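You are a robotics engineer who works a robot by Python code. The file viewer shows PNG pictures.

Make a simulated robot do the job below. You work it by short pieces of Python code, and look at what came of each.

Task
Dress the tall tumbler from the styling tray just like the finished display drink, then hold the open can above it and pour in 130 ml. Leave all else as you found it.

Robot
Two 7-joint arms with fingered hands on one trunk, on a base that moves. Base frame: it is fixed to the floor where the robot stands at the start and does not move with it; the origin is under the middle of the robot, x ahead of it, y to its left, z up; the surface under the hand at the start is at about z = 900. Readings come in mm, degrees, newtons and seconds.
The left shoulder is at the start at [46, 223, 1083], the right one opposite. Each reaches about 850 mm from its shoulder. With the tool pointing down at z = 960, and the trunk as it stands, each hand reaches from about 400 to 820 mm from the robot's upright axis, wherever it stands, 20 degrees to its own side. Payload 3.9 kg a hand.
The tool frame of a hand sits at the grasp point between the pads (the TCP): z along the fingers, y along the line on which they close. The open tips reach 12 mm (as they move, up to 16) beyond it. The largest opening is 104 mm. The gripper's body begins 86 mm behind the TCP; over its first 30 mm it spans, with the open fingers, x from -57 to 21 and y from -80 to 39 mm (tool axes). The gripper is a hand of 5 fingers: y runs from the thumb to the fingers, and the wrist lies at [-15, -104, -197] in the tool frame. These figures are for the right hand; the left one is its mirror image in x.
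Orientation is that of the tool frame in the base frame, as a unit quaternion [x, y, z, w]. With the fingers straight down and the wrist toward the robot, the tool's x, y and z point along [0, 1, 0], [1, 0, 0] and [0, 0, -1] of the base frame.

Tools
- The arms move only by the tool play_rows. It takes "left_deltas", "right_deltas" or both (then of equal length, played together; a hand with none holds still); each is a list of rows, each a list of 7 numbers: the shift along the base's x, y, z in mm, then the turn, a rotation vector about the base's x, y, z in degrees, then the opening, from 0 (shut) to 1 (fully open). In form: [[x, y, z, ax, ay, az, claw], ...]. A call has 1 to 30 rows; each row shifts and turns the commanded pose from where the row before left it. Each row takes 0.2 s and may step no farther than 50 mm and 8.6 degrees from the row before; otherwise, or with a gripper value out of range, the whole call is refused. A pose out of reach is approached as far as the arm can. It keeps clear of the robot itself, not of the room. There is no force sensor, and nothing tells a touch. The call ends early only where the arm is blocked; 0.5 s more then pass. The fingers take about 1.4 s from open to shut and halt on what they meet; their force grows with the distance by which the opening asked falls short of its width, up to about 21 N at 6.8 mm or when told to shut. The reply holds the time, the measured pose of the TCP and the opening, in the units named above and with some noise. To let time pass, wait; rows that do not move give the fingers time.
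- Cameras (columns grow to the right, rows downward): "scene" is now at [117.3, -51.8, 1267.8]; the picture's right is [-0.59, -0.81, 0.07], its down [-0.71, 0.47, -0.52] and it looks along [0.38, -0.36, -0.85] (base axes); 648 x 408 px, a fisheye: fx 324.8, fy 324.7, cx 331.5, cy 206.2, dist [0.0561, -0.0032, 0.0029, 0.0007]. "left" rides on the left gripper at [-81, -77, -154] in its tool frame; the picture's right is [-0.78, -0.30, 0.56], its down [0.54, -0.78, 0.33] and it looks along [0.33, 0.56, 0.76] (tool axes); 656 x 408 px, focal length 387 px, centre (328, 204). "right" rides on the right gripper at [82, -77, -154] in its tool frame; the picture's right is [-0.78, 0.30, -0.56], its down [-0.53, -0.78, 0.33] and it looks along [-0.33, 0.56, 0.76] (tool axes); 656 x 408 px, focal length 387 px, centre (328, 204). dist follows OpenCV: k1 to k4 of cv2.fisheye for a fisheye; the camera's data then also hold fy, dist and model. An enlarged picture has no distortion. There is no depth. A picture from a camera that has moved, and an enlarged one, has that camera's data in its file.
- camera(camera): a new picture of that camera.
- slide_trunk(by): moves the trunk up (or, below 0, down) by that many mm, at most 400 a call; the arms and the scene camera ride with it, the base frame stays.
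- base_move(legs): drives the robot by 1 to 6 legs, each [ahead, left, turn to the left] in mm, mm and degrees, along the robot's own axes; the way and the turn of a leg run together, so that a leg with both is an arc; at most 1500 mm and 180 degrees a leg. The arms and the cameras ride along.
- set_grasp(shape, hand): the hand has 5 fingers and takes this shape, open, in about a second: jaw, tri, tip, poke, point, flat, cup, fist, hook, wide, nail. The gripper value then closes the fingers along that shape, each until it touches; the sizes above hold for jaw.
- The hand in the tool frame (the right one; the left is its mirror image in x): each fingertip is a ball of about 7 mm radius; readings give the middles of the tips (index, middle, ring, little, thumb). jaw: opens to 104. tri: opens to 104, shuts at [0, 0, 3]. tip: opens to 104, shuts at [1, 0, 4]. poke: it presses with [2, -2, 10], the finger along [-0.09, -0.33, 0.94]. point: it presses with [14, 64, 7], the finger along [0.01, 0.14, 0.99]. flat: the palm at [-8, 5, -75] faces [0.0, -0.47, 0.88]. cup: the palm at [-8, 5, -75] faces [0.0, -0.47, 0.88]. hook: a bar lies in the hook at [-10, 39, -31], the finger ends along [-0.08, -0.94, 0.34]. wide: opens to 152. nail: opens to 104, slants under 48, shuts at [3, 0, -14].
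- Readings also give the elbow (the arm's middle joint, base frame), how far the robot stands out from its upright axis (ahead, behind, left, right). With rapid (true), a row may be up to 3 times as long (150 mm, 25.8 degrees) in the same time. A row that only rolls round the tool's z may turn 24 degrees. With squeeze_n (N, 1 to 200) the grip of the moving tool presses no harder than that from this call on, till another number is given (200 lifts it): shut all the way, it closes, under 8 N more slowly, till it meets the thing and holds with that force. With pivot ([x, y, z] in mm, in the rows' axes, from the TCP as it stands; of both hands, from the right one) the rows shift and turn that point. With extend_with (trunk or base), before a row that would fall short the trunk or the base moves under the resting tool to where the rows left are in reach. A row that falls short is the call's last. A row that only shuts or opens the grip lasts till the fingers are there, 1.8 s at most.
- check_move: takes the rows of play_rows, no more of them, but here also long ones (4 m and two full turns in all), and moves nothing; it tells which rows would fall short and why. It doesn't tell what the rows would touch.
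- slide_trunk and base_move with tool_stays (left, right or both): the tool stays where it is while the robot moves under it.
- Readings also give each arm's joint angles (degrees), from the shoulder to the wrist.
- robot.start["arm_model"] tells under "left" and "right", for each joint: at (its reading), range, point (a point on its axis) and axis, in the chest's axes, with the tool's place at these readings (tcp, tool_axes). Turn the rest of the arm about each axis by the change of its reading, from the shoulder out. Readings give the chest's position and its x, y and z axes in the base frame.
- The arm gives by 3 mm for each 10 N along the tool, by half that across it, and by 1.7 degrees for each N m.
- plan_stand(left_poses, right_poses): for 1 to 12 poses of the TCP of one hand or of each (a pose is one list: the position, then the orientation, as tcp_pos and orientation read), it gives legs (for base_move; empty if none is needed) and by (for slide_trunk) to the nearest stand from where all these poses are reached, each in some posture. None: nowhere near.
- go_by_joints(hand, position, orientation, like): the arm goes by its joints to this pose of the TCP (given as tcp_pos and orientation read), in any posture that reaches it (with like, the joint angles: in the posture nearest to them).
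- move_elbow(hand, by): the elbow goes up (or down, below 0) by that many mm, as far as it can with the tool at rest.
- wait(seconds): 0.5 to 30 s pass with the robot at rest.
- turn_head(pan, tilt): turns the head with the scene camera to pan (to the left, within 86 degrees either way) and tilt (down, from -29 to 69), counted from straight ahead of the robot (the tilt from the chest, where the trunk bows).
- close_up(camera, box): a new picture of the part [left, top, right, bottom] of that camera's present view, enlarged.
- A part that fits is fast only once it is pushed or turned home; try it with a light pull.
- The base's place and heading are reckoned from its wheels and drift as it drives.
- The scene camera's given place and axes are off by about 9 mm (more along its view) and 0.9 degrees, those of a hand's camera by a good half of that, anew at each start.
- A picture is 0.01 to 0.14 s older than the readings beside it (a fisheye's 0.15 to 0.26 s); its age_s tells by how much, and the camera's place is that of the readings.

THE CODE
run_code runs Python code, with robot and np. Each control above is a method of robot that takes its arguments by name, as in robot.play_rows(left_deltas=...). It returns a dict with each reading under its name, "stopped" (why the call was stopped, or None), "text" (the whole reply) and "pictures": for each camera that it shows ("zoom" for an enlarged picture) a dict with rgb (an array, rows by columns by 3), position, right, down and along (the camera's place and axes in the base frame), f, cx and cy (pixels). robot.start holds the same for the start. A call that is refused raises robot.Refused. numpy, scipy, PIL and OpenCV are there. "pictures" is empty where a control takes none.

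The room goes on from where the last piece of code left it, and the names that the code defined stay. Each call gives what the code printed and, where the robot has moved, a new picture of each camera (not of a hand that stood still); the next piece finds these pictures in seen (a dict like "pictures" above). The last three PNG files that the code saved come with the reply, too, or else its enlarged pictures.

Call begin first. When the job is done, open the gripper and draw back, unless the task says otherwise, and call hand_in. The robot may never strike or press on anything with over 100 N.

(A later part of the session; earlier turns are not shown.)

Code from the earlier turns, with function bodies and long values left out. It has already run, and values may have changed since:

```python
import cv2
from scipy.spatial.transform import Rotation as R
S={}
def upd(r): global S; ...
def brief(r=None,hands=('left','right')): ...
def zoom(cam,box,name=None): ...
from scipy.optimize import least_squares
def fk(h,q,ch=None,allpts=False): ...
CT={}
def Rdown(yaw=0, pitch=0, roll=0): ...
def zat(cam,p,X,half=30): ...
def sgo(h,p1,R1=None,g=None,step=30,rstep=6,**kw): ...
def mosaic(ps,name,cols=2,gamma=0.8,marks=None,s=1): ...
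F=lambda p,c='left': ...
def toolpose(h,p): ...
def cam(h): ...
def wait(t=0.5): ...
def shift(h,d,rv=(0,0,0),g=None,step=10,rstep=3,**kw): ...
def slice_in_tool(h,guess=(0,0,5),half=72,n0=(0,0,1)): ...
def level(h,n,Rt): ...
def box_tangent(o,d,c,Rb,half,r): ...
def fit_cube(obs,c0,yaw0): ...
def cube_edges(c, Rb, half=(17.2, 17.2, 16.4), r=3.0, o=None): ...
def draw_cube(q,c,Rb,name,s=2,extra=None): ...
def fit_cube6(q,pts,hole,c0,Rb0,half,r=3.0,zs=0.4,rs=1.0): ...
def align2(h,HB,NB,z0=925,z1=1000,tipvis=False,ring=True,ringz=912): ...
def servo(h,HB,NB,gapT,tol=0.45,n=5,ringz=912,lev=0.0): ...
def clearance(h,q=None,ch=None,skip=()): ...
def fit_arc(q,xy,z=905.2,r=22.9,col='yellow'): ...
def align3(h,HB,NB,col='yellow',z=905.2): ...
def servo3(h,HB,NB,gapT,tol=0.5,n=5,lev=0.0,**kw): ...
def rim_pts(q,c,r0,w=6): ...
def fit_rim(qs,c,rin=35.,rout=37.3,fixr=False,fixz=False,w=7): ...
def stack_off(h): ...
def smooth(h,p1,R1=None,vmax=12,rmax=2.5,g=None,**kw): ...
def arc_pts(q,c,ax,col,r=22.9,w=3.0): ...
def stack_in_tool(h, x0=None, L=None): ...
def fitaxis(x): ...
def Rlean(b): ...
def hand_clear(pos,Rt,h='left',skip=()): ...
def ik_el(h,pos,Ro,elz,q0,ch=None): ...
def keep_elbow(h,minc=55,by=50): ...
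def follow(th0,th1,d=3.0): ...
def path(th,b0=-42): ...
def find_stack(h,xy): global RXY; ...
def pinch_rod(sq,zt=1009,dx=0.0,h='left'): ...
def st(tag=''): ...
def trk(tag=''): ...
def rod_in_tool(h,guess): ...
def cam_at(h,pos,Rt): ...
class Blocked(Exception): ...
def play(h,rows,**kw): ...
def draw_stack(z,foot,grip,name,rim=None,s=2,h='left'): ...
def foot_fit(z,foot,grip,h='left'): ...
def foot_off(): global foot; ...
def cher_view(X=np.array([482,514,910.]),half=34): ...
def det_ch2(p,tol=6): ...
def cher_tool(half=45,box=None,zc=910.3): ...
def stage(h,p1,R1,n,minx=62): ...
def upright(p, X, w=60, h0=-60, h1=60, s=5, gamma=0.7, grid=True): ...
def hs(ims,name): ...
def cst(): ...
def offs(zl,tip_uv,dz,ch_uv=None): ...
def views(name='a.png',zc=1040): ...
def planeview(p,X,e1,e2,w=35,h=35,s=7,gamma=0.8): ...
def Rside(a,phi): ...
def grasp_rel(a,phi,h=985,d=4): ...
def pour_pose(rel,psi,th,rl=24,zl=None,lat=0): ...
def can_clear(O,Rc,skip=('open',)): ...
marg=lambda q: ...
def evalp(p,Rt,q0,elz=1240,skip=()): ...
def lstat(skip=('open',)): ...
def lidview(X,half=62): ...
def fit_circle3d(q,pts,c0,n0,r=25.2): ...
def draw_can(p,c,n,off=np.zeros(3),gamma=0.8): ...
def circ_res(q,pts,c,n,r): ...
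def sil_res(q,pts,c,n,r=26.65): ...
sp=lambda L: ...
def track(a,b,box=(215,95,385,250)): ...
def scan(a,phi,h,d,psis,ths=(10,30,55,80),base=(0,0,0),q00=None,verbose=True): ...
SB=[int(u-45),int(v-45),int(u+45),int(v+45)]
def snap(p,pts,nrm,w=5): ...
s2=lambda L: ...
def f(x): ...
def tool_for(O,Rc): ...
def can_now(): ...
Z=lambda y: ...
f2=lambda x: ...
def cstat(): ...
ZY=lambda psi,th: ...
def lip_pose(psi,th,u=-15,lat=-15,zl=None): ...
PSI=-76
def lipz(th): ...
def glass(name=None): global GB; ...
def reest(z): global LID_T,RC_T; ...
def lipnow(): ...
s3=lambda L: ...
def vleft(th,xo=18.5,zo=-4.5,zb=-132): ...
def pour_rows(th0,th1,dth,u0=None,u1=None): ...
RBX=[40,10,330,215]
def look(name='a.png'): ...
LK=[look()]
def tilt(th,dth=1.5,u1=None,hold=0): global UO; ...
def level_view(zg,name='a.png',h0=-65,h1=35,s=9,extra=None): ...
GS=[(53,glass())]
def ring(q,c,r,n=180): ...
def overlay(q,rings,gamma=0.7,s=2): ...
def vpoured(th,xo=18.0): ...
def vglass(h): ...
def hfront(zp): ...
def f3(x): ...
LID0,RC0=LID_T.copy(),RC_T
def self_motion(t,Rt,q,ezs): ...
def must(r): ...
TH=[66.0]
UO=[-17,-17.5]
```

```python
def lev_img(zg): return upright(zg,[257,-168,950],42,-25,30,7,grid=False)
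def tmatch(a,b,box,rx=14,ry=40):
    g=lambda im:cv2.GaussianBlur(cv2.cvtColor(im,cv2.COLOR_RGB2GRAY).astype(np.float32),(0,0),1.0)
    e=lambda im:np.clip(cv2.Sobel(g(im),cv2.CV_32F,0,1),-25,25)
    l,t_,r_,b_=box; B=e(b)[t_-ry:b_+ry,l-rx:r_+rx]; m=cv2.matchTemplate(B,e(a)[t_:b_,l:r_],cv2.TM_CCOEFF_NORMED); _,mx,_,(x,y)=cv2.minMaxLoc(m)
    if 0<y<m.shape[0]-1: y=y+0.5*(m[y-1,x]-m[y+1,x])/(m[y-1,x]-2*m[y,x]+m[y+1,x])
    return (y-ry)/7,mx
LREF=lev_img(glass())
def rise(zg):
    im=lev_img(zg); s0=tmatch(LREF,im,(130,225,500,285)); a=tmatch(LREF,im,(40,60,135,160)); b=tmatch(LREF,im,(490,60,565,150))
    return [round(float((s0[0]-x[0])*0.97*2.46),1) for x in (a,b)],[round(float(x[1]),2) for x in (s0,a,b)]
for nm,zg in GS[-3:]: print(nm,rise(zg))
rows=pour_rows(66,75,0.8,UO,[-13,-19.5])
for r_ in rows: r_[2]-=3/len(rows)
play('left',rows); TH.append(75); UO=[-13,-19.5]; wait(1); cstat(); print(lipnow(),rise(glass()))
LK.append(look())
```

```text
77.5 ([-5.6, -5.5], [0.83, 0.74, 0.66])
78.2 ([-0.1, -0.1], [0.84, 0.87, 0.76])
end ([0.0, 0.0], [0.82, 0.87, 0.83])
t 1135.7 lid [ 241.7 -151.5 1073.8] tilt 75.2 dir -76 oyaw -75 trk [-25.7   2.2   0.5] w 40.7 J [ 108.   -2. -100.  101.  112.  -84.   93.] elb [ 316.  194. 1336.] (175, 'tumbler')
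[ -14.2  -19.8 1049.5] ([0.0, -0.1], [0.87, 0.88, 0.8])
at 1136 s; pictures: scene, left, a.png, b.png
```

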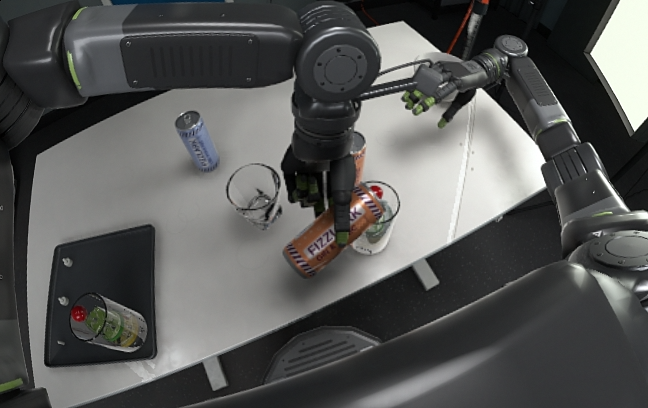

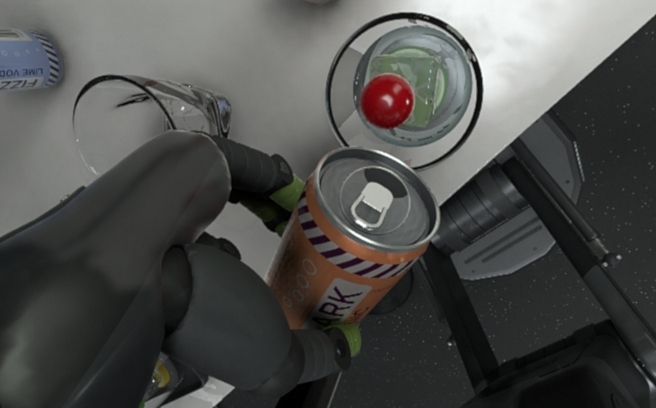

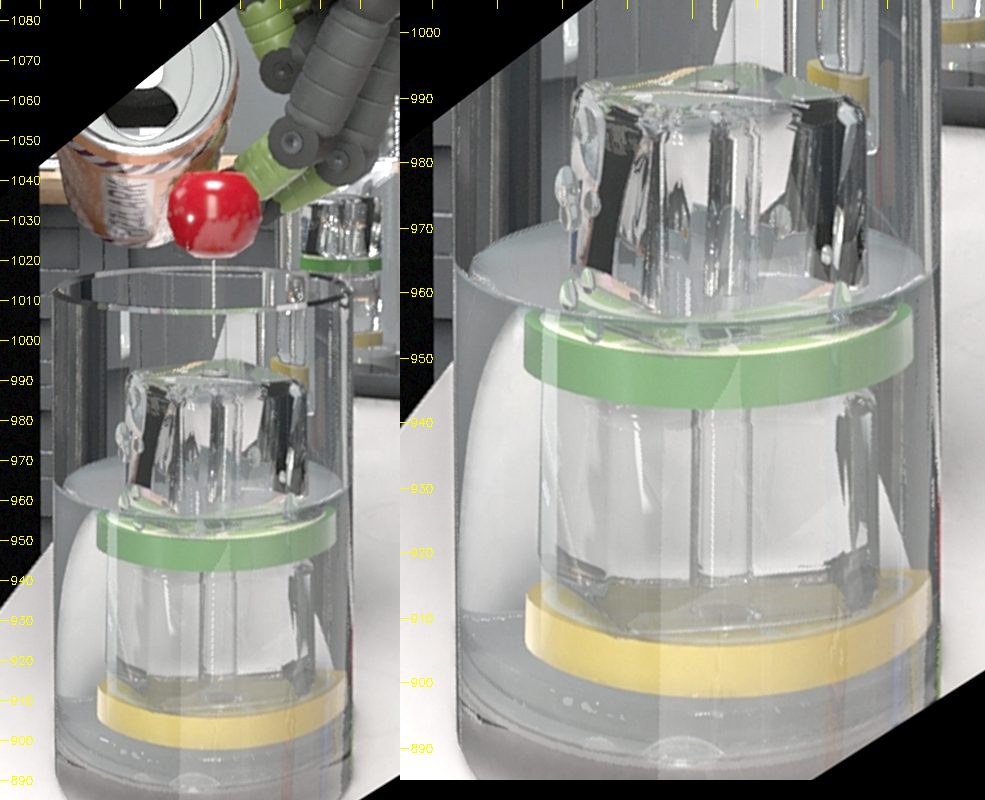

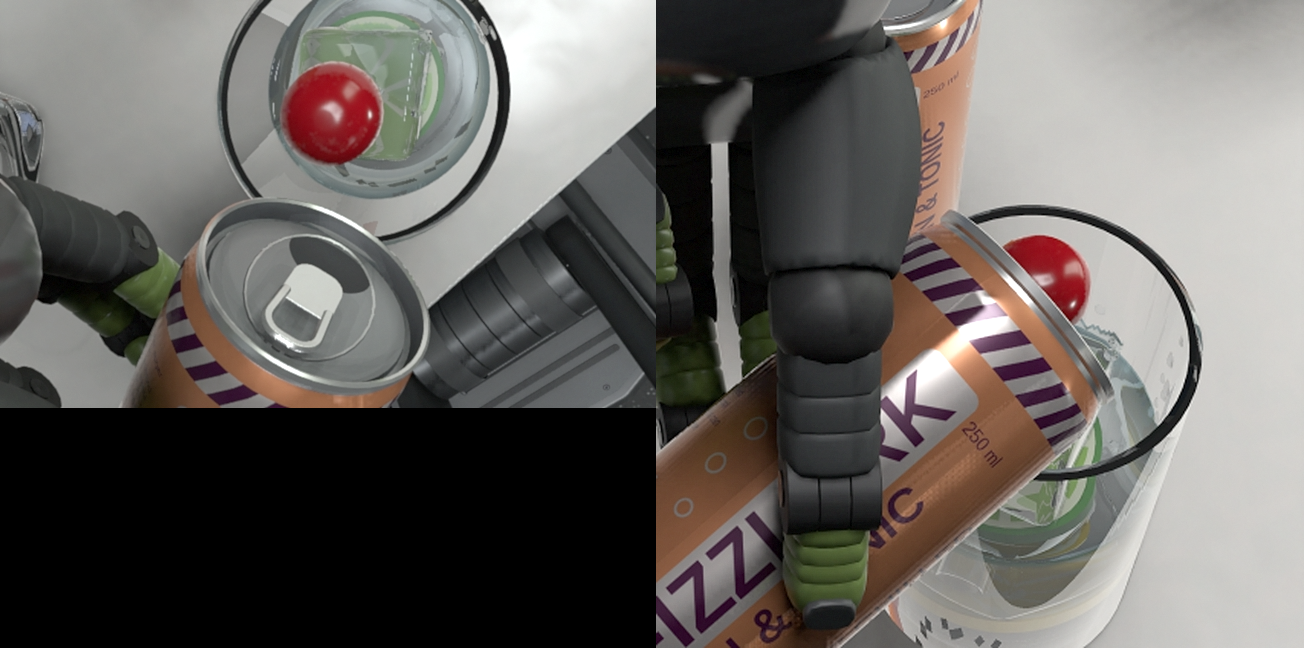

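```python
tilt(77,0.4,[-10.5,-19.5]); wait(1)
def rd():
    v,sc=rise(glass()); good=[x for x,s_ in zip(v,sc[1:]) if s_>0.45]
    return (np.mean(good) if good else None),v,sc
done=False; log=[]
while not done and TH[-1]<84:
    m,v,sc=rd()
    if m is None or m>=4.5: break
    tilt(TH[-1]+(0.4 if m<0.5 else 0.25),0.2)
    last=m
    for k in range(6):
        wait(0.5); m,v,sc=rd(); log.append((S['t'],round(TH[-1],2),v,sc))
        if m is None or m>=4.5: done=True; break
        if k>=2 and m-last<0.2: break
        last=m
tilt(TH[-1]-6,2.0); wait(1.5)
for l in log[-14:]: print(l)
print(TH[-1]+6,rd()); cstat()
zg=glass(); level_view(zg,'c.png',h0=-25,h1=30,s=14)
```

```text
(1173.0, 82.85, [0.8, 0.9], [0.86, 0.87, 0.72])
(1173.5, 82.85, [0.7, 0.9], [0.86, 0.89, 0.71])
(1174.0, 82.85, [0.8, 0.9], [0.85, 0.87, 0.72])
(1175.1, 83.1, [1.2, 1.3], [0.85, 0.77, 0.66])
(1175.8, 83.1, [1.6, 1.9], [0.84, 0.77, 0.65])
(1176.6, 83.1, [1.4, 1.7], [0.86, 0.75, 0.67])
(1177.8, 83.35, [2.6, 2.3], [0.86, 0.69, 0.63])
(1178.3, 83.35, [3.6, 3.9], [0.85, 0.65, 0.61])
(1179.0, 83.35, [4.1, 4.3], [0.85, 0.73, 0.67])
(1179.5, 83.35, [3.9, 4.3], [0.83, 0.75, 0.66])
(1180.5, 83.6, [4.0, 4.1], [0.87, 0.84, 0.74])
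(1181.0, 83.6, [4.0, 4.2], [0.86, 0.85, 0.73])
(1181.5, 83.6, [4.0, 4.2], [0.86, 0.84, 0.72])
(1182.6, 83.85, [6.1, 7.1], [0.85, 0.38, 0.46])
83.85000000000008 (np.float64(7.85), [7.8, 7.9], [0.87, 0.81, 0.75])
t 1185.1 lid [ 242.3 -153.1 1075.6] tilt 78.1 dir -76 oyaw -74 trk [-37.2  11.2   0.4] w 41.5 J [103.  -4. -95.  99. 109. -92.  95.] elb [ 320.  184. 1310.] (177, 'display')
at 1185 s; pictures: scene, left, c.png
```

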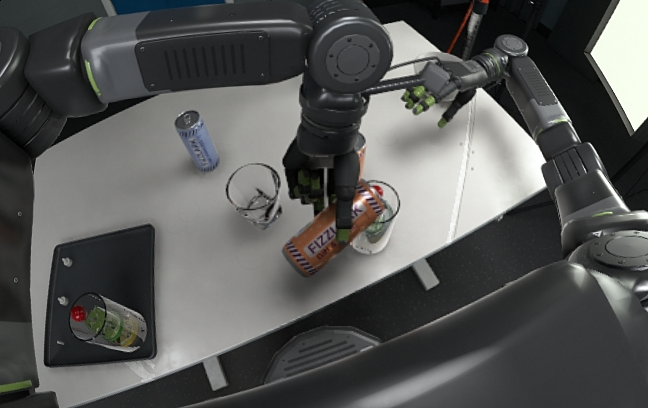

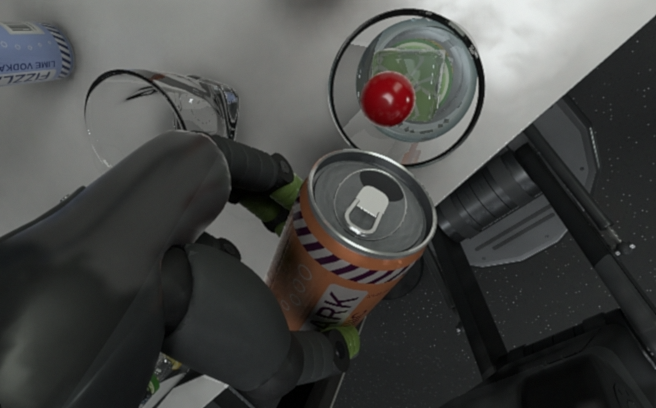

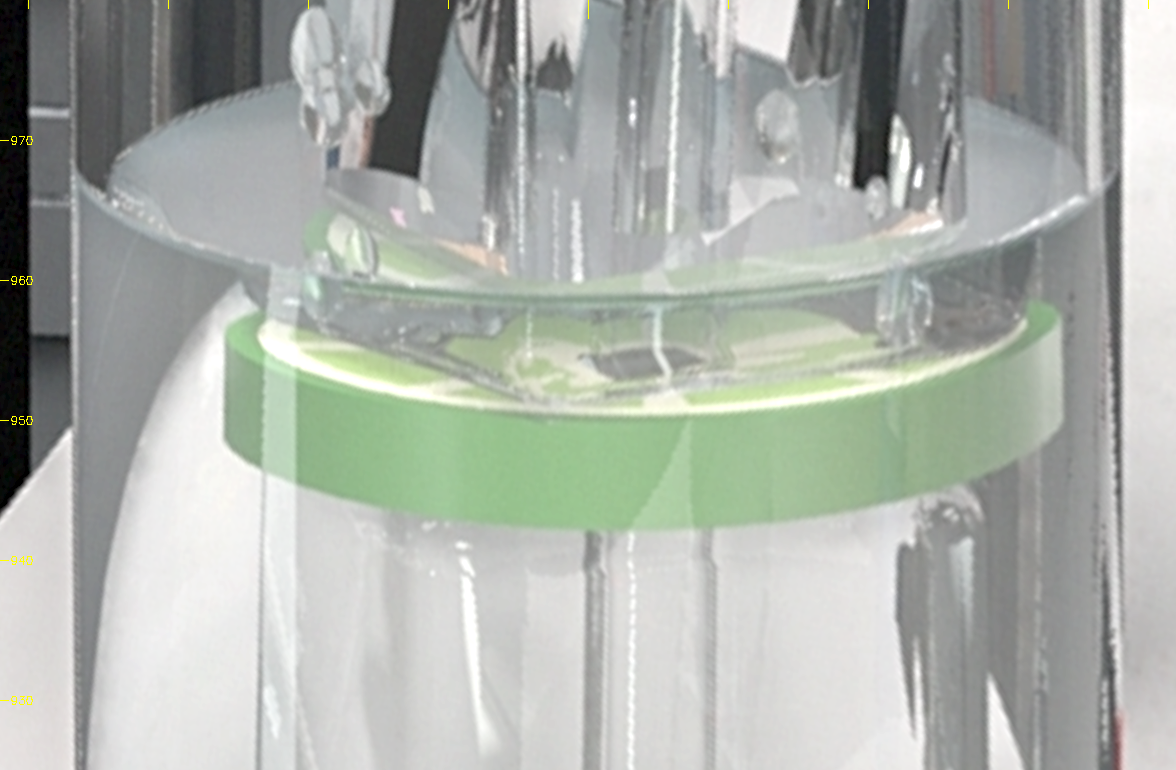

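```python
tilt(55,2.0,[-17,-18]); cstat()
must(smooth('left',*tool_for(*lip_pose(PSI,38,-45,-15,1140)),vmax=8,rmax=3)); cstat()
must(smooth('left',*tool_for((295,-95,1210),ZY(-76,22)),vmax=10,rmax=2)); cstat()
if S['left_elbow'][2]>1260: upd(robot.move_elbow(hand='left',by=1240-S['left_elbow'][2]))
must(smooth('left',*tool_for((420,-110,1210),ZY(-66,12)),vmax=12,rmax=2)); cstat()
must(smooth('left',*tool_for((534,-160,1195),ZY(-56,5)),vmax=12,rmax=2)); cstat()
must(smooth('left',*tool_for((537,-168,1105),ZY(-55,5)),vmax=10,rmax=2)); cstat()
if S['left_elbow'][2]<1180: upd(robot.move_elbow(hand='left',by=1190-S['left_elbow'][2]))
must(smooth('left',*tool_for((537,-168,1060),ZY(-55,5)),vmax=6,rmax=2)); zI=cstat(); zS=zoom('scene',SB)
print(rd()); mosaic([zI,zS],'a.png',2)
```

```text
t 1188.4 lid [ 240.4 -137.7 1073.4] tilt 54.9 dir -76 oyaw -76 trk [-44.4   5.8   0.4] w 41.5 J [ 97.  12. -94. 118.  92. -73.  99.] elb [ 326.  268. 1276.] (151, 'display')
t 1191.5 lid [ 236.  -106.6 1155.4] tilt 38.1 dir -76 oyaw -76 trk [-44.4   7.8   0.4] w 41.5 J [ 98.  25. -85. 129.  89. -66.  99.] elb [ 304.  347. 1280.] (153, 'display')
t 1194.4 lid [ 295.7  -96.  1208.5] tilt 22.2 dir -76 oyaw -76 trk [-43.2   8.6   0.4] w 41.5 J [ 94.  34. -80. 124.  90. -54.  85.] elb [ 285.  390. 1257.] (144, 'display')
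t 1198.1 lid [ 419.1 -110.9 1211.1] tilt 11.8 dir -66 oyaw -66 trk [-49.6   4.5   0.5] w 41.3 J [ 87.  30. -80. 107.  82. -45.  80.] elb [ 296.  372. 1224.] (118, 'display')
t 1201.9 lid [ 533.4 -160.1 1194.4] tilt 5.3 dir -58 oyaw -56 trk [-50.7  15.2   0.4] w 40.9 J [ 84.  17. -81.  83.  75. -35.  80.] elb [ 324.  299. 1204.] (99, 'display')
t 1205.2 lid [ 537.8 -168.1 1105.7] tilt 4.9 dir -57 oyaw -55 trk [-54.    4.1   0.4] w 41.3 J [ 74.  15. -84.  79.  65. -28.  82.] elb [ 317.  288. 1154.] (52, 'display')
t 1209.0 lid [ 536.4 -167.5 1058.8] tilt 4.7 dir -51 oyaw -55 trk [-54.2   9.4   0.4] w 41.3 J [ 77.  14. -95.  76.  64. -18.  88.] elb [ 316.  286. 1162.] (36, 'blueL')
(np.float64(7.699999999999999), [7.6, 7.8], [0.77, 0.76, 0.67])
at 1209 s; pictures: scene, left, a.png
```

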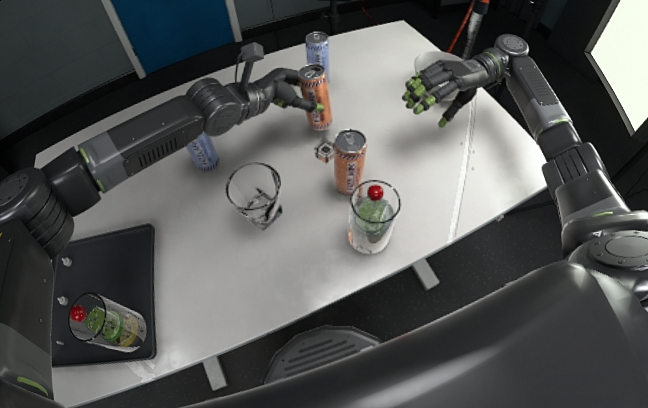

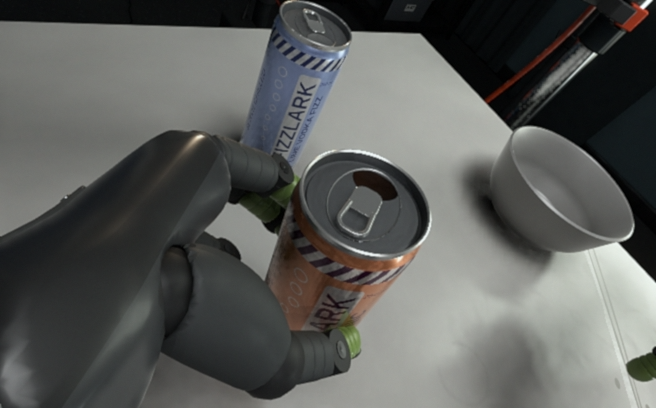

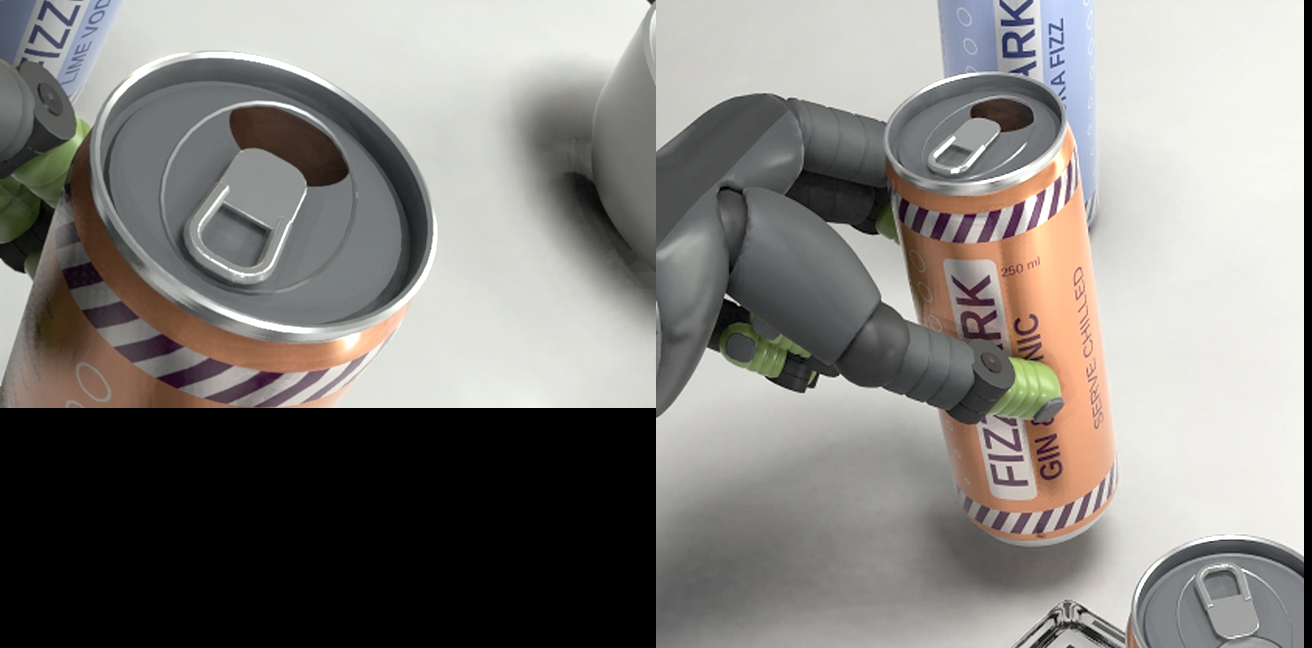

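```python
lidL=[(91,140),(106,98),(145,65),(200,51),(265,60),(330,90),(385,135),(423,185),(437,230)]; lidLn=[(425,275),(390,312),(325,330),(250,320),(175,284),(113,213)]
silL=snap(zI,[(42,262),(28,305),(14,348),(5,378)],[(1,0.35)]*4,7)
lidS=sp([(884,145),(893,112),(927,83),(977,71),(1025,79),(1058,102),(1067,132),(1053,165),(1012,188),(958,194),(908,178)])
silS=snap(zS,sp([(1088,240),(1098,310),(1107,380),(1115,440),(908,280),(917,315),(944,440),(950,465)]),[(1,-0.2)]*8,7)
botS=sp([(998,540),(1030,546),(1065,542),(1097,525)])
qH=F(zI); t,Rt=toolpose('left',zI)
s=least_squares(f3,np.r_[534,-160,1057,0.0,0.08,-10,0,-3]); c=s.x[:3]; n=np.array([s.x[3],s.x[4],1]); n/=np.linalg.norm(n)
print(np.round(c,1),np.round(n,3),np.degrees(np.arccos(n[2])),np.round(s.x[5:],1),np.round(s.fun,1),(c-t)@n)
assert np.degrees(np.arccos(n[2]))<9 and np.abs(s.fun).max()<3
Oc,Rc_old=can_now(); k=np.cross(Rc_old.apply([0,0,1]),n); Rfix=R.from_rotvec(k)
LID_T=Rt.inv().apply(c-t); RC_T=Rt.inv()*Rfix*Rc_old
must(smooth('left',*tool_for((534,-164.4,1042),Z(-56)),vmax=4,rmax=1.2)); cstat()
zs=[zoom('scene',SB)]
for k in range(3):
    shift('left',[0,0,-2.6],step=1.3); z=cstat(); zs.append(zoom('scene',SB))
mosaic([zs[0],zs[-1]],'a.png',2)
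```

```text
[ 539.5 -160.4 1053.9] [0.04 0.09 0.99] 5.760107229725186 [-14.2  -0.2  -0.8] [-0.   0.3  0.3  0.2 -0.5 -1.1 -0.7  0.5  1.1  0.2 -0.2 -0.7 -1.  -0.9 -0.7  0.1 -0.3 -0.3  0.8 -0.1  0.7  1.5  0.6 -1.1 -1.3 -0.5  1.3  0.9 -0.3
 -1.  -0.3 -0.5 -0.5 -0.6 -0.2 -0.3 -0.3 -2.4  0.2  0.1  0.5  0.8 -0.7] 61.62483103252092
t 1211.0 lid [ 534.8 -165.1 1042.8] tilt 0.3 dir -61 oyaw -56 trk [-56.8   9.5   0.4] w 41.3 J [ 78.  13. -97.  76.  62. -20.  86.] elb [ 318.  276. 1170.] (41, 'blueL')
t 1211.8 lid [ 535.  -164.5 1039. ] tilt 0.3 dir -61 oyaw -56 trk [-57.4   4.1   0.4] w 41.3 J [ 78.  13. -97.  76.  62. -20.  86.] elb [ 320.  276. 1166.] (39, 'blueL')
t 1212.6 lid [ 534.7 -164.2 1037.3] tilt 0.2 dir -52 oyaw -56 trk [-57.5   4.    0.4] w 41.3 J [ 77.  13. -97.  76.  62. -20.  86.] elb [ 321.  278. 1165.] (37, 'blueL')
t 1213.3 lid [ 534.8 -165.1 1035.1] tilt 0.2 dir -91 oyaw -56 trk [-57.9   4.3   0.4] w 41.3 J [ 77.  13. -97.  75.  62. -20.  86.] elb [ 317.  279. 1160.] (36, 'blueL')
at 1213 s; pictures: scene, left, a.png
```

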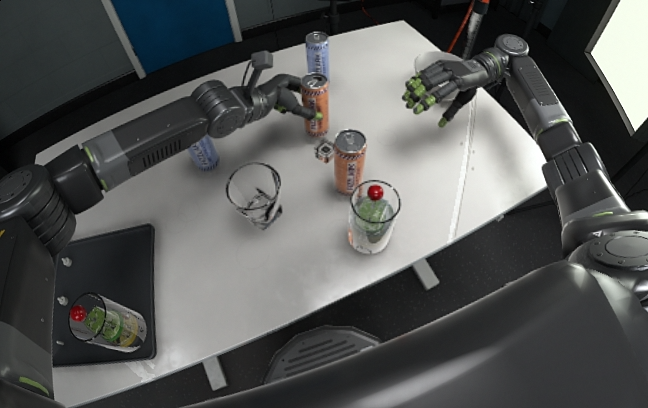

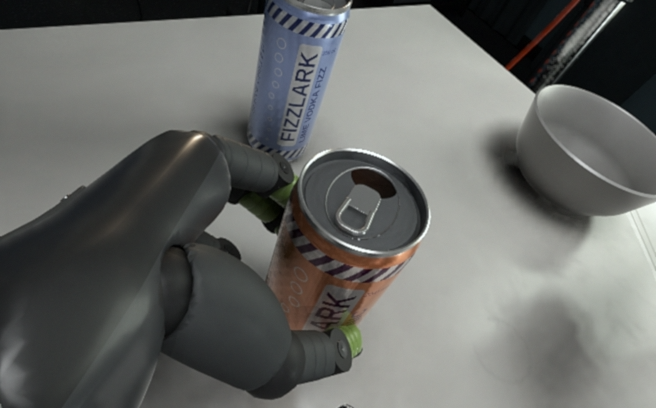

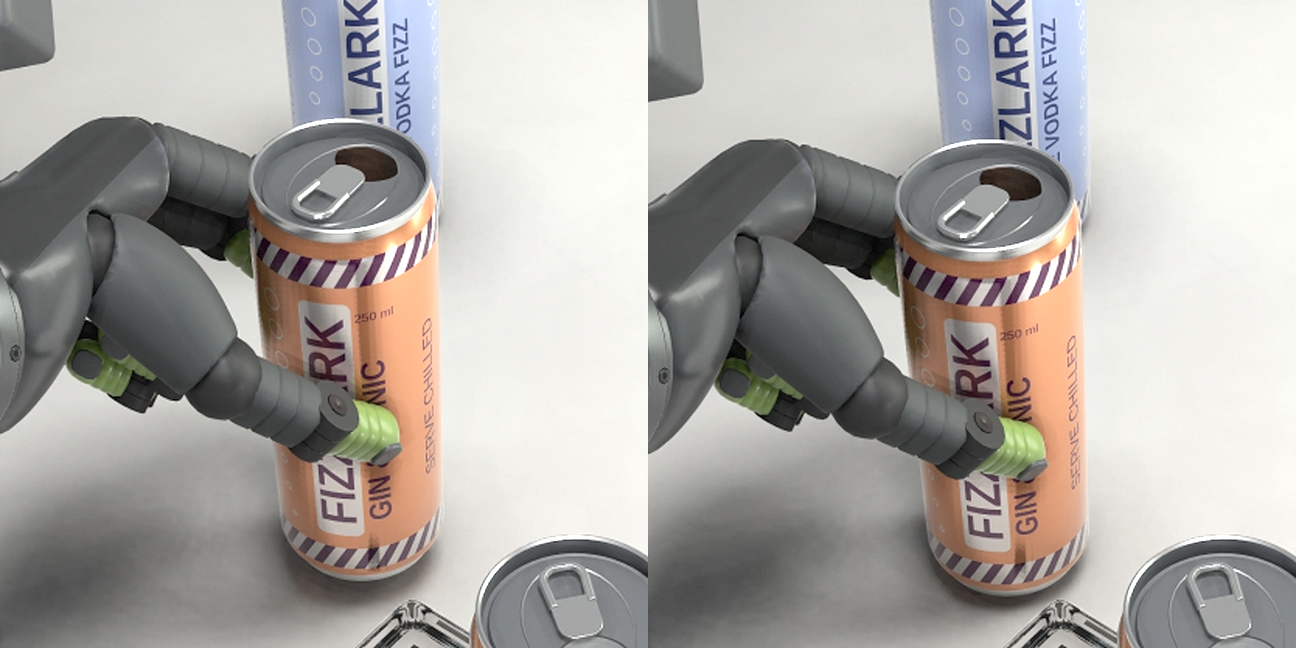

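```python
shift('left',[0,0,-3.0],step=1); cstat()
play('left',[[0,0,0,0,0,0,0.0]]*2,squeeze_n=4); cstat()
play('left',[[0,0,0,0,0,0,g] for g in (0.48,0.52,0.56,0.6,0.66,0.75,0.95)]); wait(0.5); cstat()
shift('left',[0,8,60],step=8); lstat()
shift('left',[0,0,80],step=12); lstat(())
z2=zoom('scene',SB)
must(sgo('left',(545,-140,1135),Rdown(-10,-6),step=15,rstep=5)); lstat(())
Rt=Rdown(-10,-6); must(sgo('left',np.array([541,-174,1029.5])+[-60,-45,232.]-Rt.apply(CT['left'][0]),Rt,step=10)); lstat(())
p=cam('left'); zV=zat('left',F(p),np.array([534,-164,1034.]),52)
hs([planeview(F(zV),[534,-164,1034],[1,0,0],[0,1,0],30,30,11,gamma=0.55),z2['rgb']],'a.png')
```

```text
t 1214.4 lid [ 533.4 -163.4 1031.4] tilt 0.3 dir -61 oyaw -56 trk [-57.6   2.4   0.4] w 41.1 J [ 77.  13. -97.  75.  62. -19.  86.] elb [ 322.  274. 1157.] (34, 'blueL')
t 1215.4 lid [ 533.5 -163.3 1031.2] tilt 0.3 dir -61 oyaw -56 trk [-52.8  10.2   0.4] w 42.5 J [ 77.  13. -97.  75.  62. -20.  86.] elb [ 320.  273. 1159.] (34, 'blueL')
t 1219.1 lid [ 533.1 -164.5 1030.1] tilt 0.3 dir -61 oyaw -56 trk [-60.9  42.2   0.4] w 97.0 J [ 77.  13. -97.  75.  61. -20.  86.] elb [ 318.  276. 1160.] (34, 'blueL')
tcp [532.4, -152.4, 1031.5] J [83.3, 15.5, -96.4, 80.4, 66.9, -23.6, 86.4] elb [320.8, 289.3, 1197.4] (77, 'blueL') ((114, 'table'), (78, 'blueL')) w 97.0
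tcp [534.8, -154.1, 1109.9] J [90.4, 16.2, -92.9, 82.4, 75.6, -29.9, 83.3] elb [322.7, 296.2, 1244.0] (132, 'display') ((192, 'table'), (58, 'open')) w 97.0
tcp [542.0, -138.4, 1135.2] J [104.7, -7.8, -93.2, 57.3, 78.9, -75.9, 57.8] elb [316.7, 159.4, 1322.0] (187, 'display') ((220, 'table'), (87, 'open')) w 97.1
tcp [555.7, -149.0, 1100.1] J [100.8, -10.5, -94.6, 52.5, 76.4, -72.6, 56.7] elb [317.8, 142.7, 1299.8] (179, 'display') ((185, 'table'), (56, 'open')) w 97.1
at 1227 s; pictures: scene, left, a.png
```

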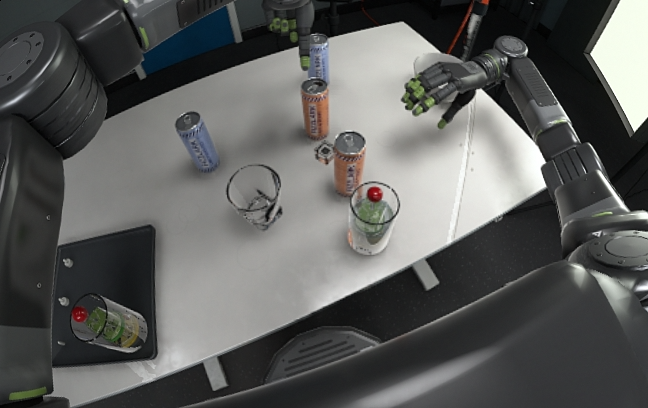

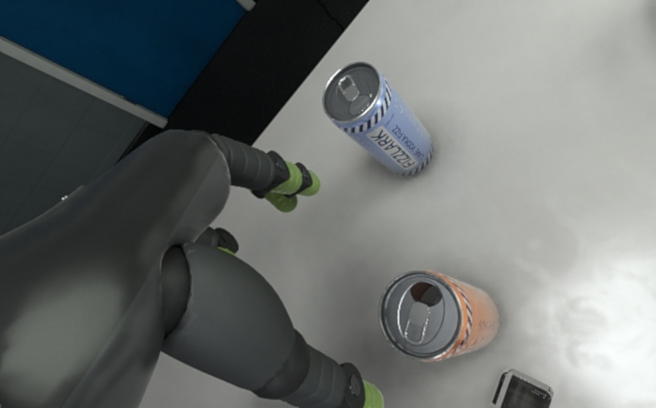

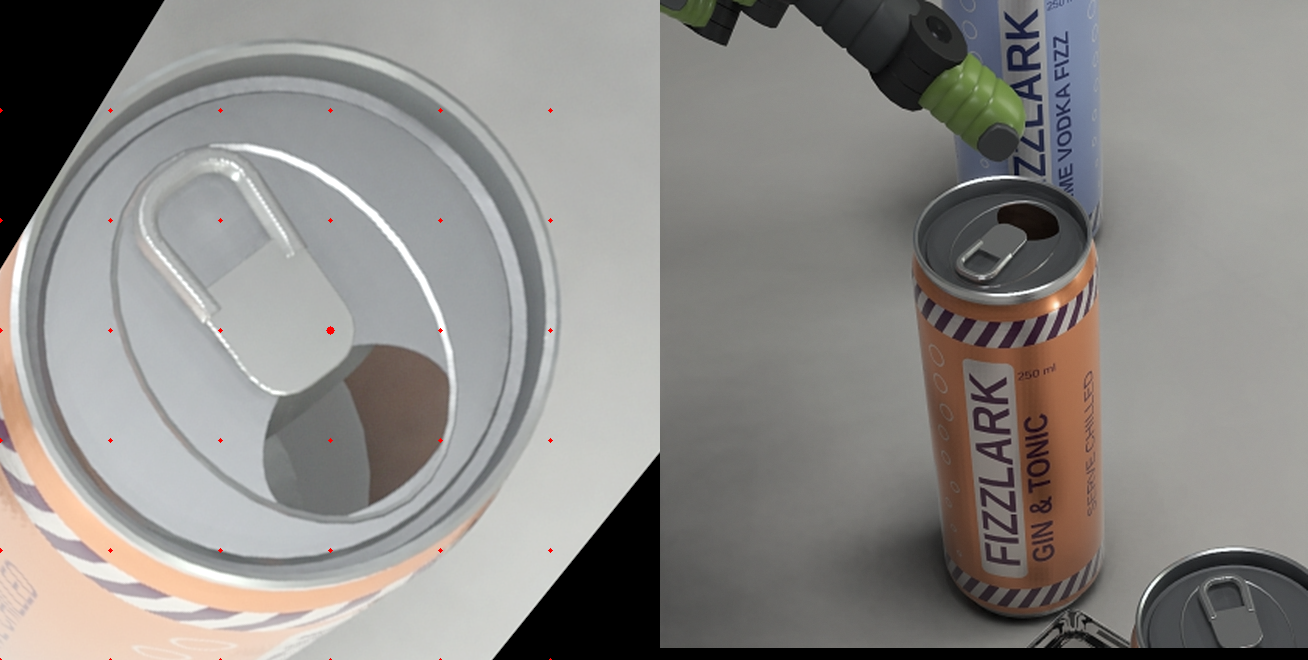

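```python
o=F(zV)['position']; W=lambda px:np.array([534+(px[0]-330)/11,-164-(px[1]-330)/11,1034]); c=W((286,315))[:2]
for r in (26.0,26.25,26.5):
    zz=[]
    for px in [(345,380),(361,420),(370,465),(369,502)]:
        d=W(px)-o; a=d[:2]@d[:2]; b=2*d[:2]@(o[:2]-c); zz.append((o+d*(-b+np.sqrt(b*b-4*a*((o[:2]-c)@(o[:2]-c)-r*r)))/(2*a))[2])
    print(r,np.round(zz,1),'poured',round((1017.2-(r-25.5)-np.mean(zz))*np.pi*r*r/1000,1))
must(sgo('left',(540,-120,1190),Rdown(-12,0),step=20))
must(sgo('left',(540,150,1230),Rdown(-15,5),g=1.0,step=25)); lstat(())
print(rd())
pr=cam('right'); zr=zoom('right',RBX); zd=zat('right',pr,np.array([212,290,965.]),45)
hs([upright(zr,[259,-168,975],50,-95,80,4),upright(zd,[212,290,965],50,-95,80,4)],'a.png')
stage('right',(440,-410,1090),Rdown(82,40),4,minx=80)
stage('right',(470,-440,1170),Rdown(55,28),4,minx=80)
ps=cam('scene'); z1=zoom('scene',[300,140,450,290])
upd(robot.turn_head(pan=5,tilt=52)); ps=cam('scene')
mosaic([z1],'b.png',1,s=1.4); brief()
```

```text
26.0 [959.3 959.  959.1 958.7] poured 122.5
26.25 [958.5 958.2 958.2 957.6] poured 126.3
26.5 [957.7 957.3 957.2 956.5] poured 130.2
tcp [540.6, 149.5, 1226.6] J [110.0, 41.4, -85.8, 94.4, 79.2, -73.7, 40.9] elb [246.5, 425.6, 1330.2] (186, 'display') ((312, 'table'), (183, 'blueL')) w 100.0
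(np.float64(7.75), [7.7, 7.8], [0.76, 0.76, 0.68])
[ 414. -361. 1025.] elb [154.5, -469.9, 1087.4] J [39.8, 49.8, -15.8, 56.9, 127.8, -110.8, -87.8] L [540.3, 149.6, 1226.7]
[ 424. -376. 1048.] elb [153.6, -476.4, 1098.4] J [41.6, 51.4, -14.3, 56.5, 127.9, -109.0, -84.9] L [540.3, 149.6, 1226.8]
[ 429. -394. 1067.] elb [153.4, -482.2, 1107.9] J [43.2, 53.2, -13.2, 55.6, 127.9, -108.1, -82.3] L [540.3, 149.5, 1226.8]
[ 441. -409. 1090.] elb [156.4, -486.5, 1119.1] J [46.0, 54.5, -12.4, 54.3, 127.0, -106.8, -80.1] L [540.5, 149.6, 1226.7]
[ 448. -416. 1110.] elb [140.0, -500.2, 1127.9] J [44.2, 57.8, -10.6, 60.4, 126.0, -99.9, -73.8] L [540.2, 149.7, 1226.8]
[ 456. -425. 1129.] elb [125.5, -509.8, 1140.2] J [44.7, 62.0, -12.3, 65.0, 125.8, -93.3, -68.8] L [540.4, 149.7, 1226.6]
[ 462. -431. 1150.] elb [118.9, -517.5, 1152.8] J [45.3, 64.8, -12.1, 69.3, 123.0, -88.2, -62.2] L [540.4, 149.7, 1226.7]
[ 470. -442. 1171.] elb [108.4, -524.4, 1163.6] J [46.7, 67.4, -12.4, 73.1, 119.1, -83.4, -55.3] L [540.5, 149.7, 1226.7]
t 1241.8 stopped None
left [540.3, 149.5, 1226.7] [0.792, 0.609, 0.028, 0.032] w 100.0 J [111.1, 41.4, -87.0, 94.2, 79.9, -73.1, 41.0] elb [244.4, 426.2, 1331.9]
right [469.9, -442.0, 1171.0] [0.292, 0.925, 0.232, 0.075] w 103.9 J [46.5, 67.5, -12.3, 73.1, 119.2, -83.3, -55.4] elb [108.4, -524.4, 1163.6]
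at 1242 s; pictures: scene, right, left, a.png, b.png
```

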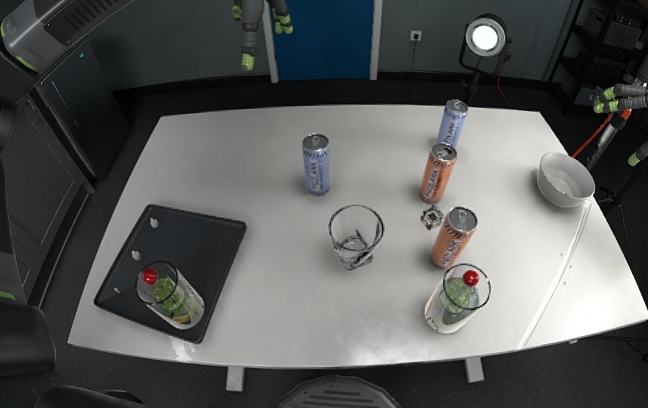

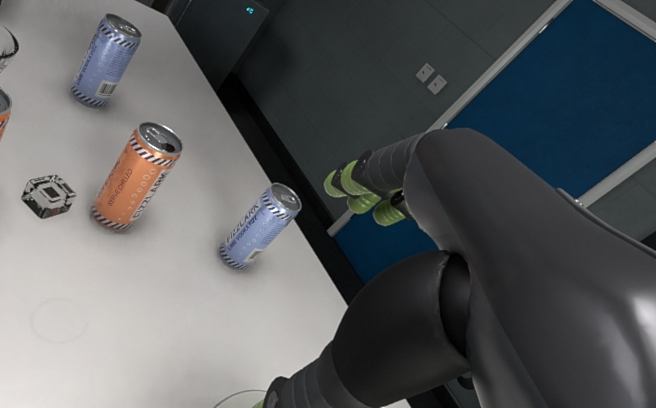

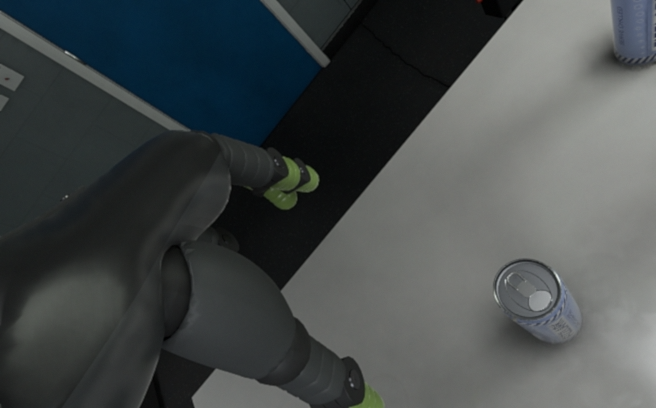

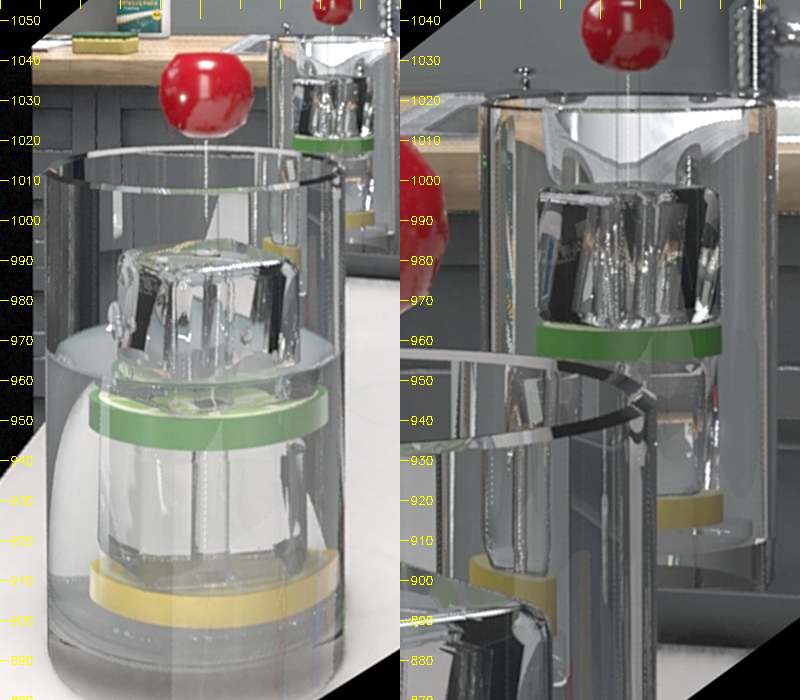

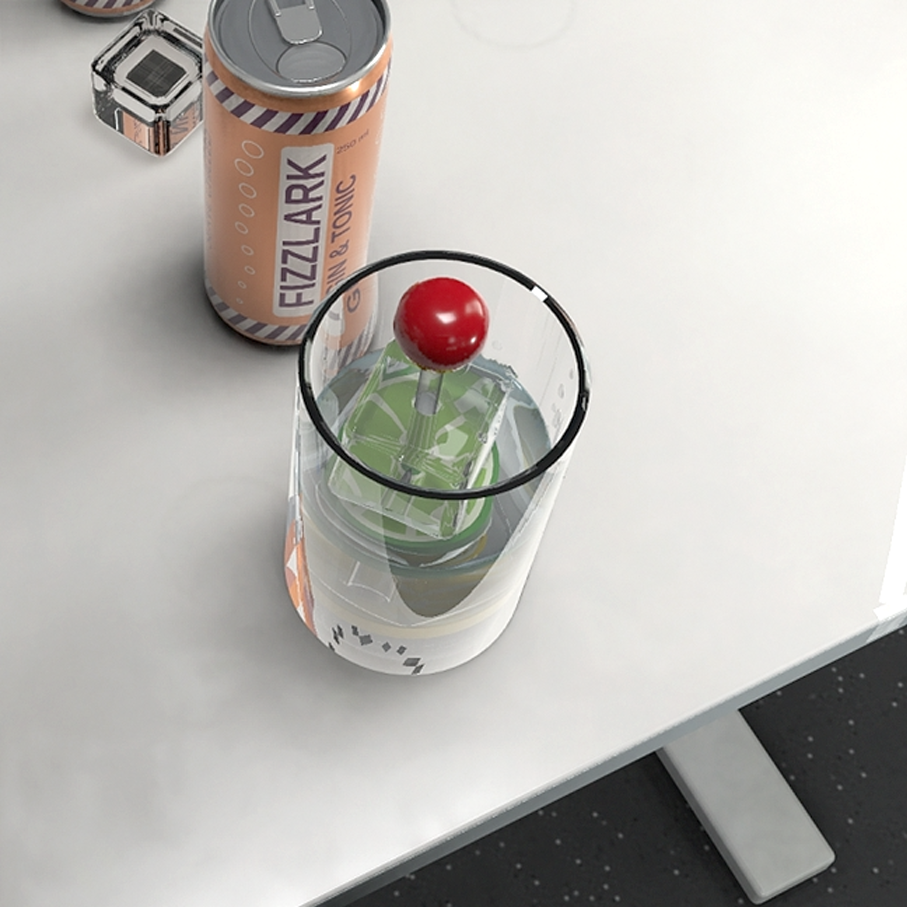

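Request:
hand_in()

```text
Handed in.
```

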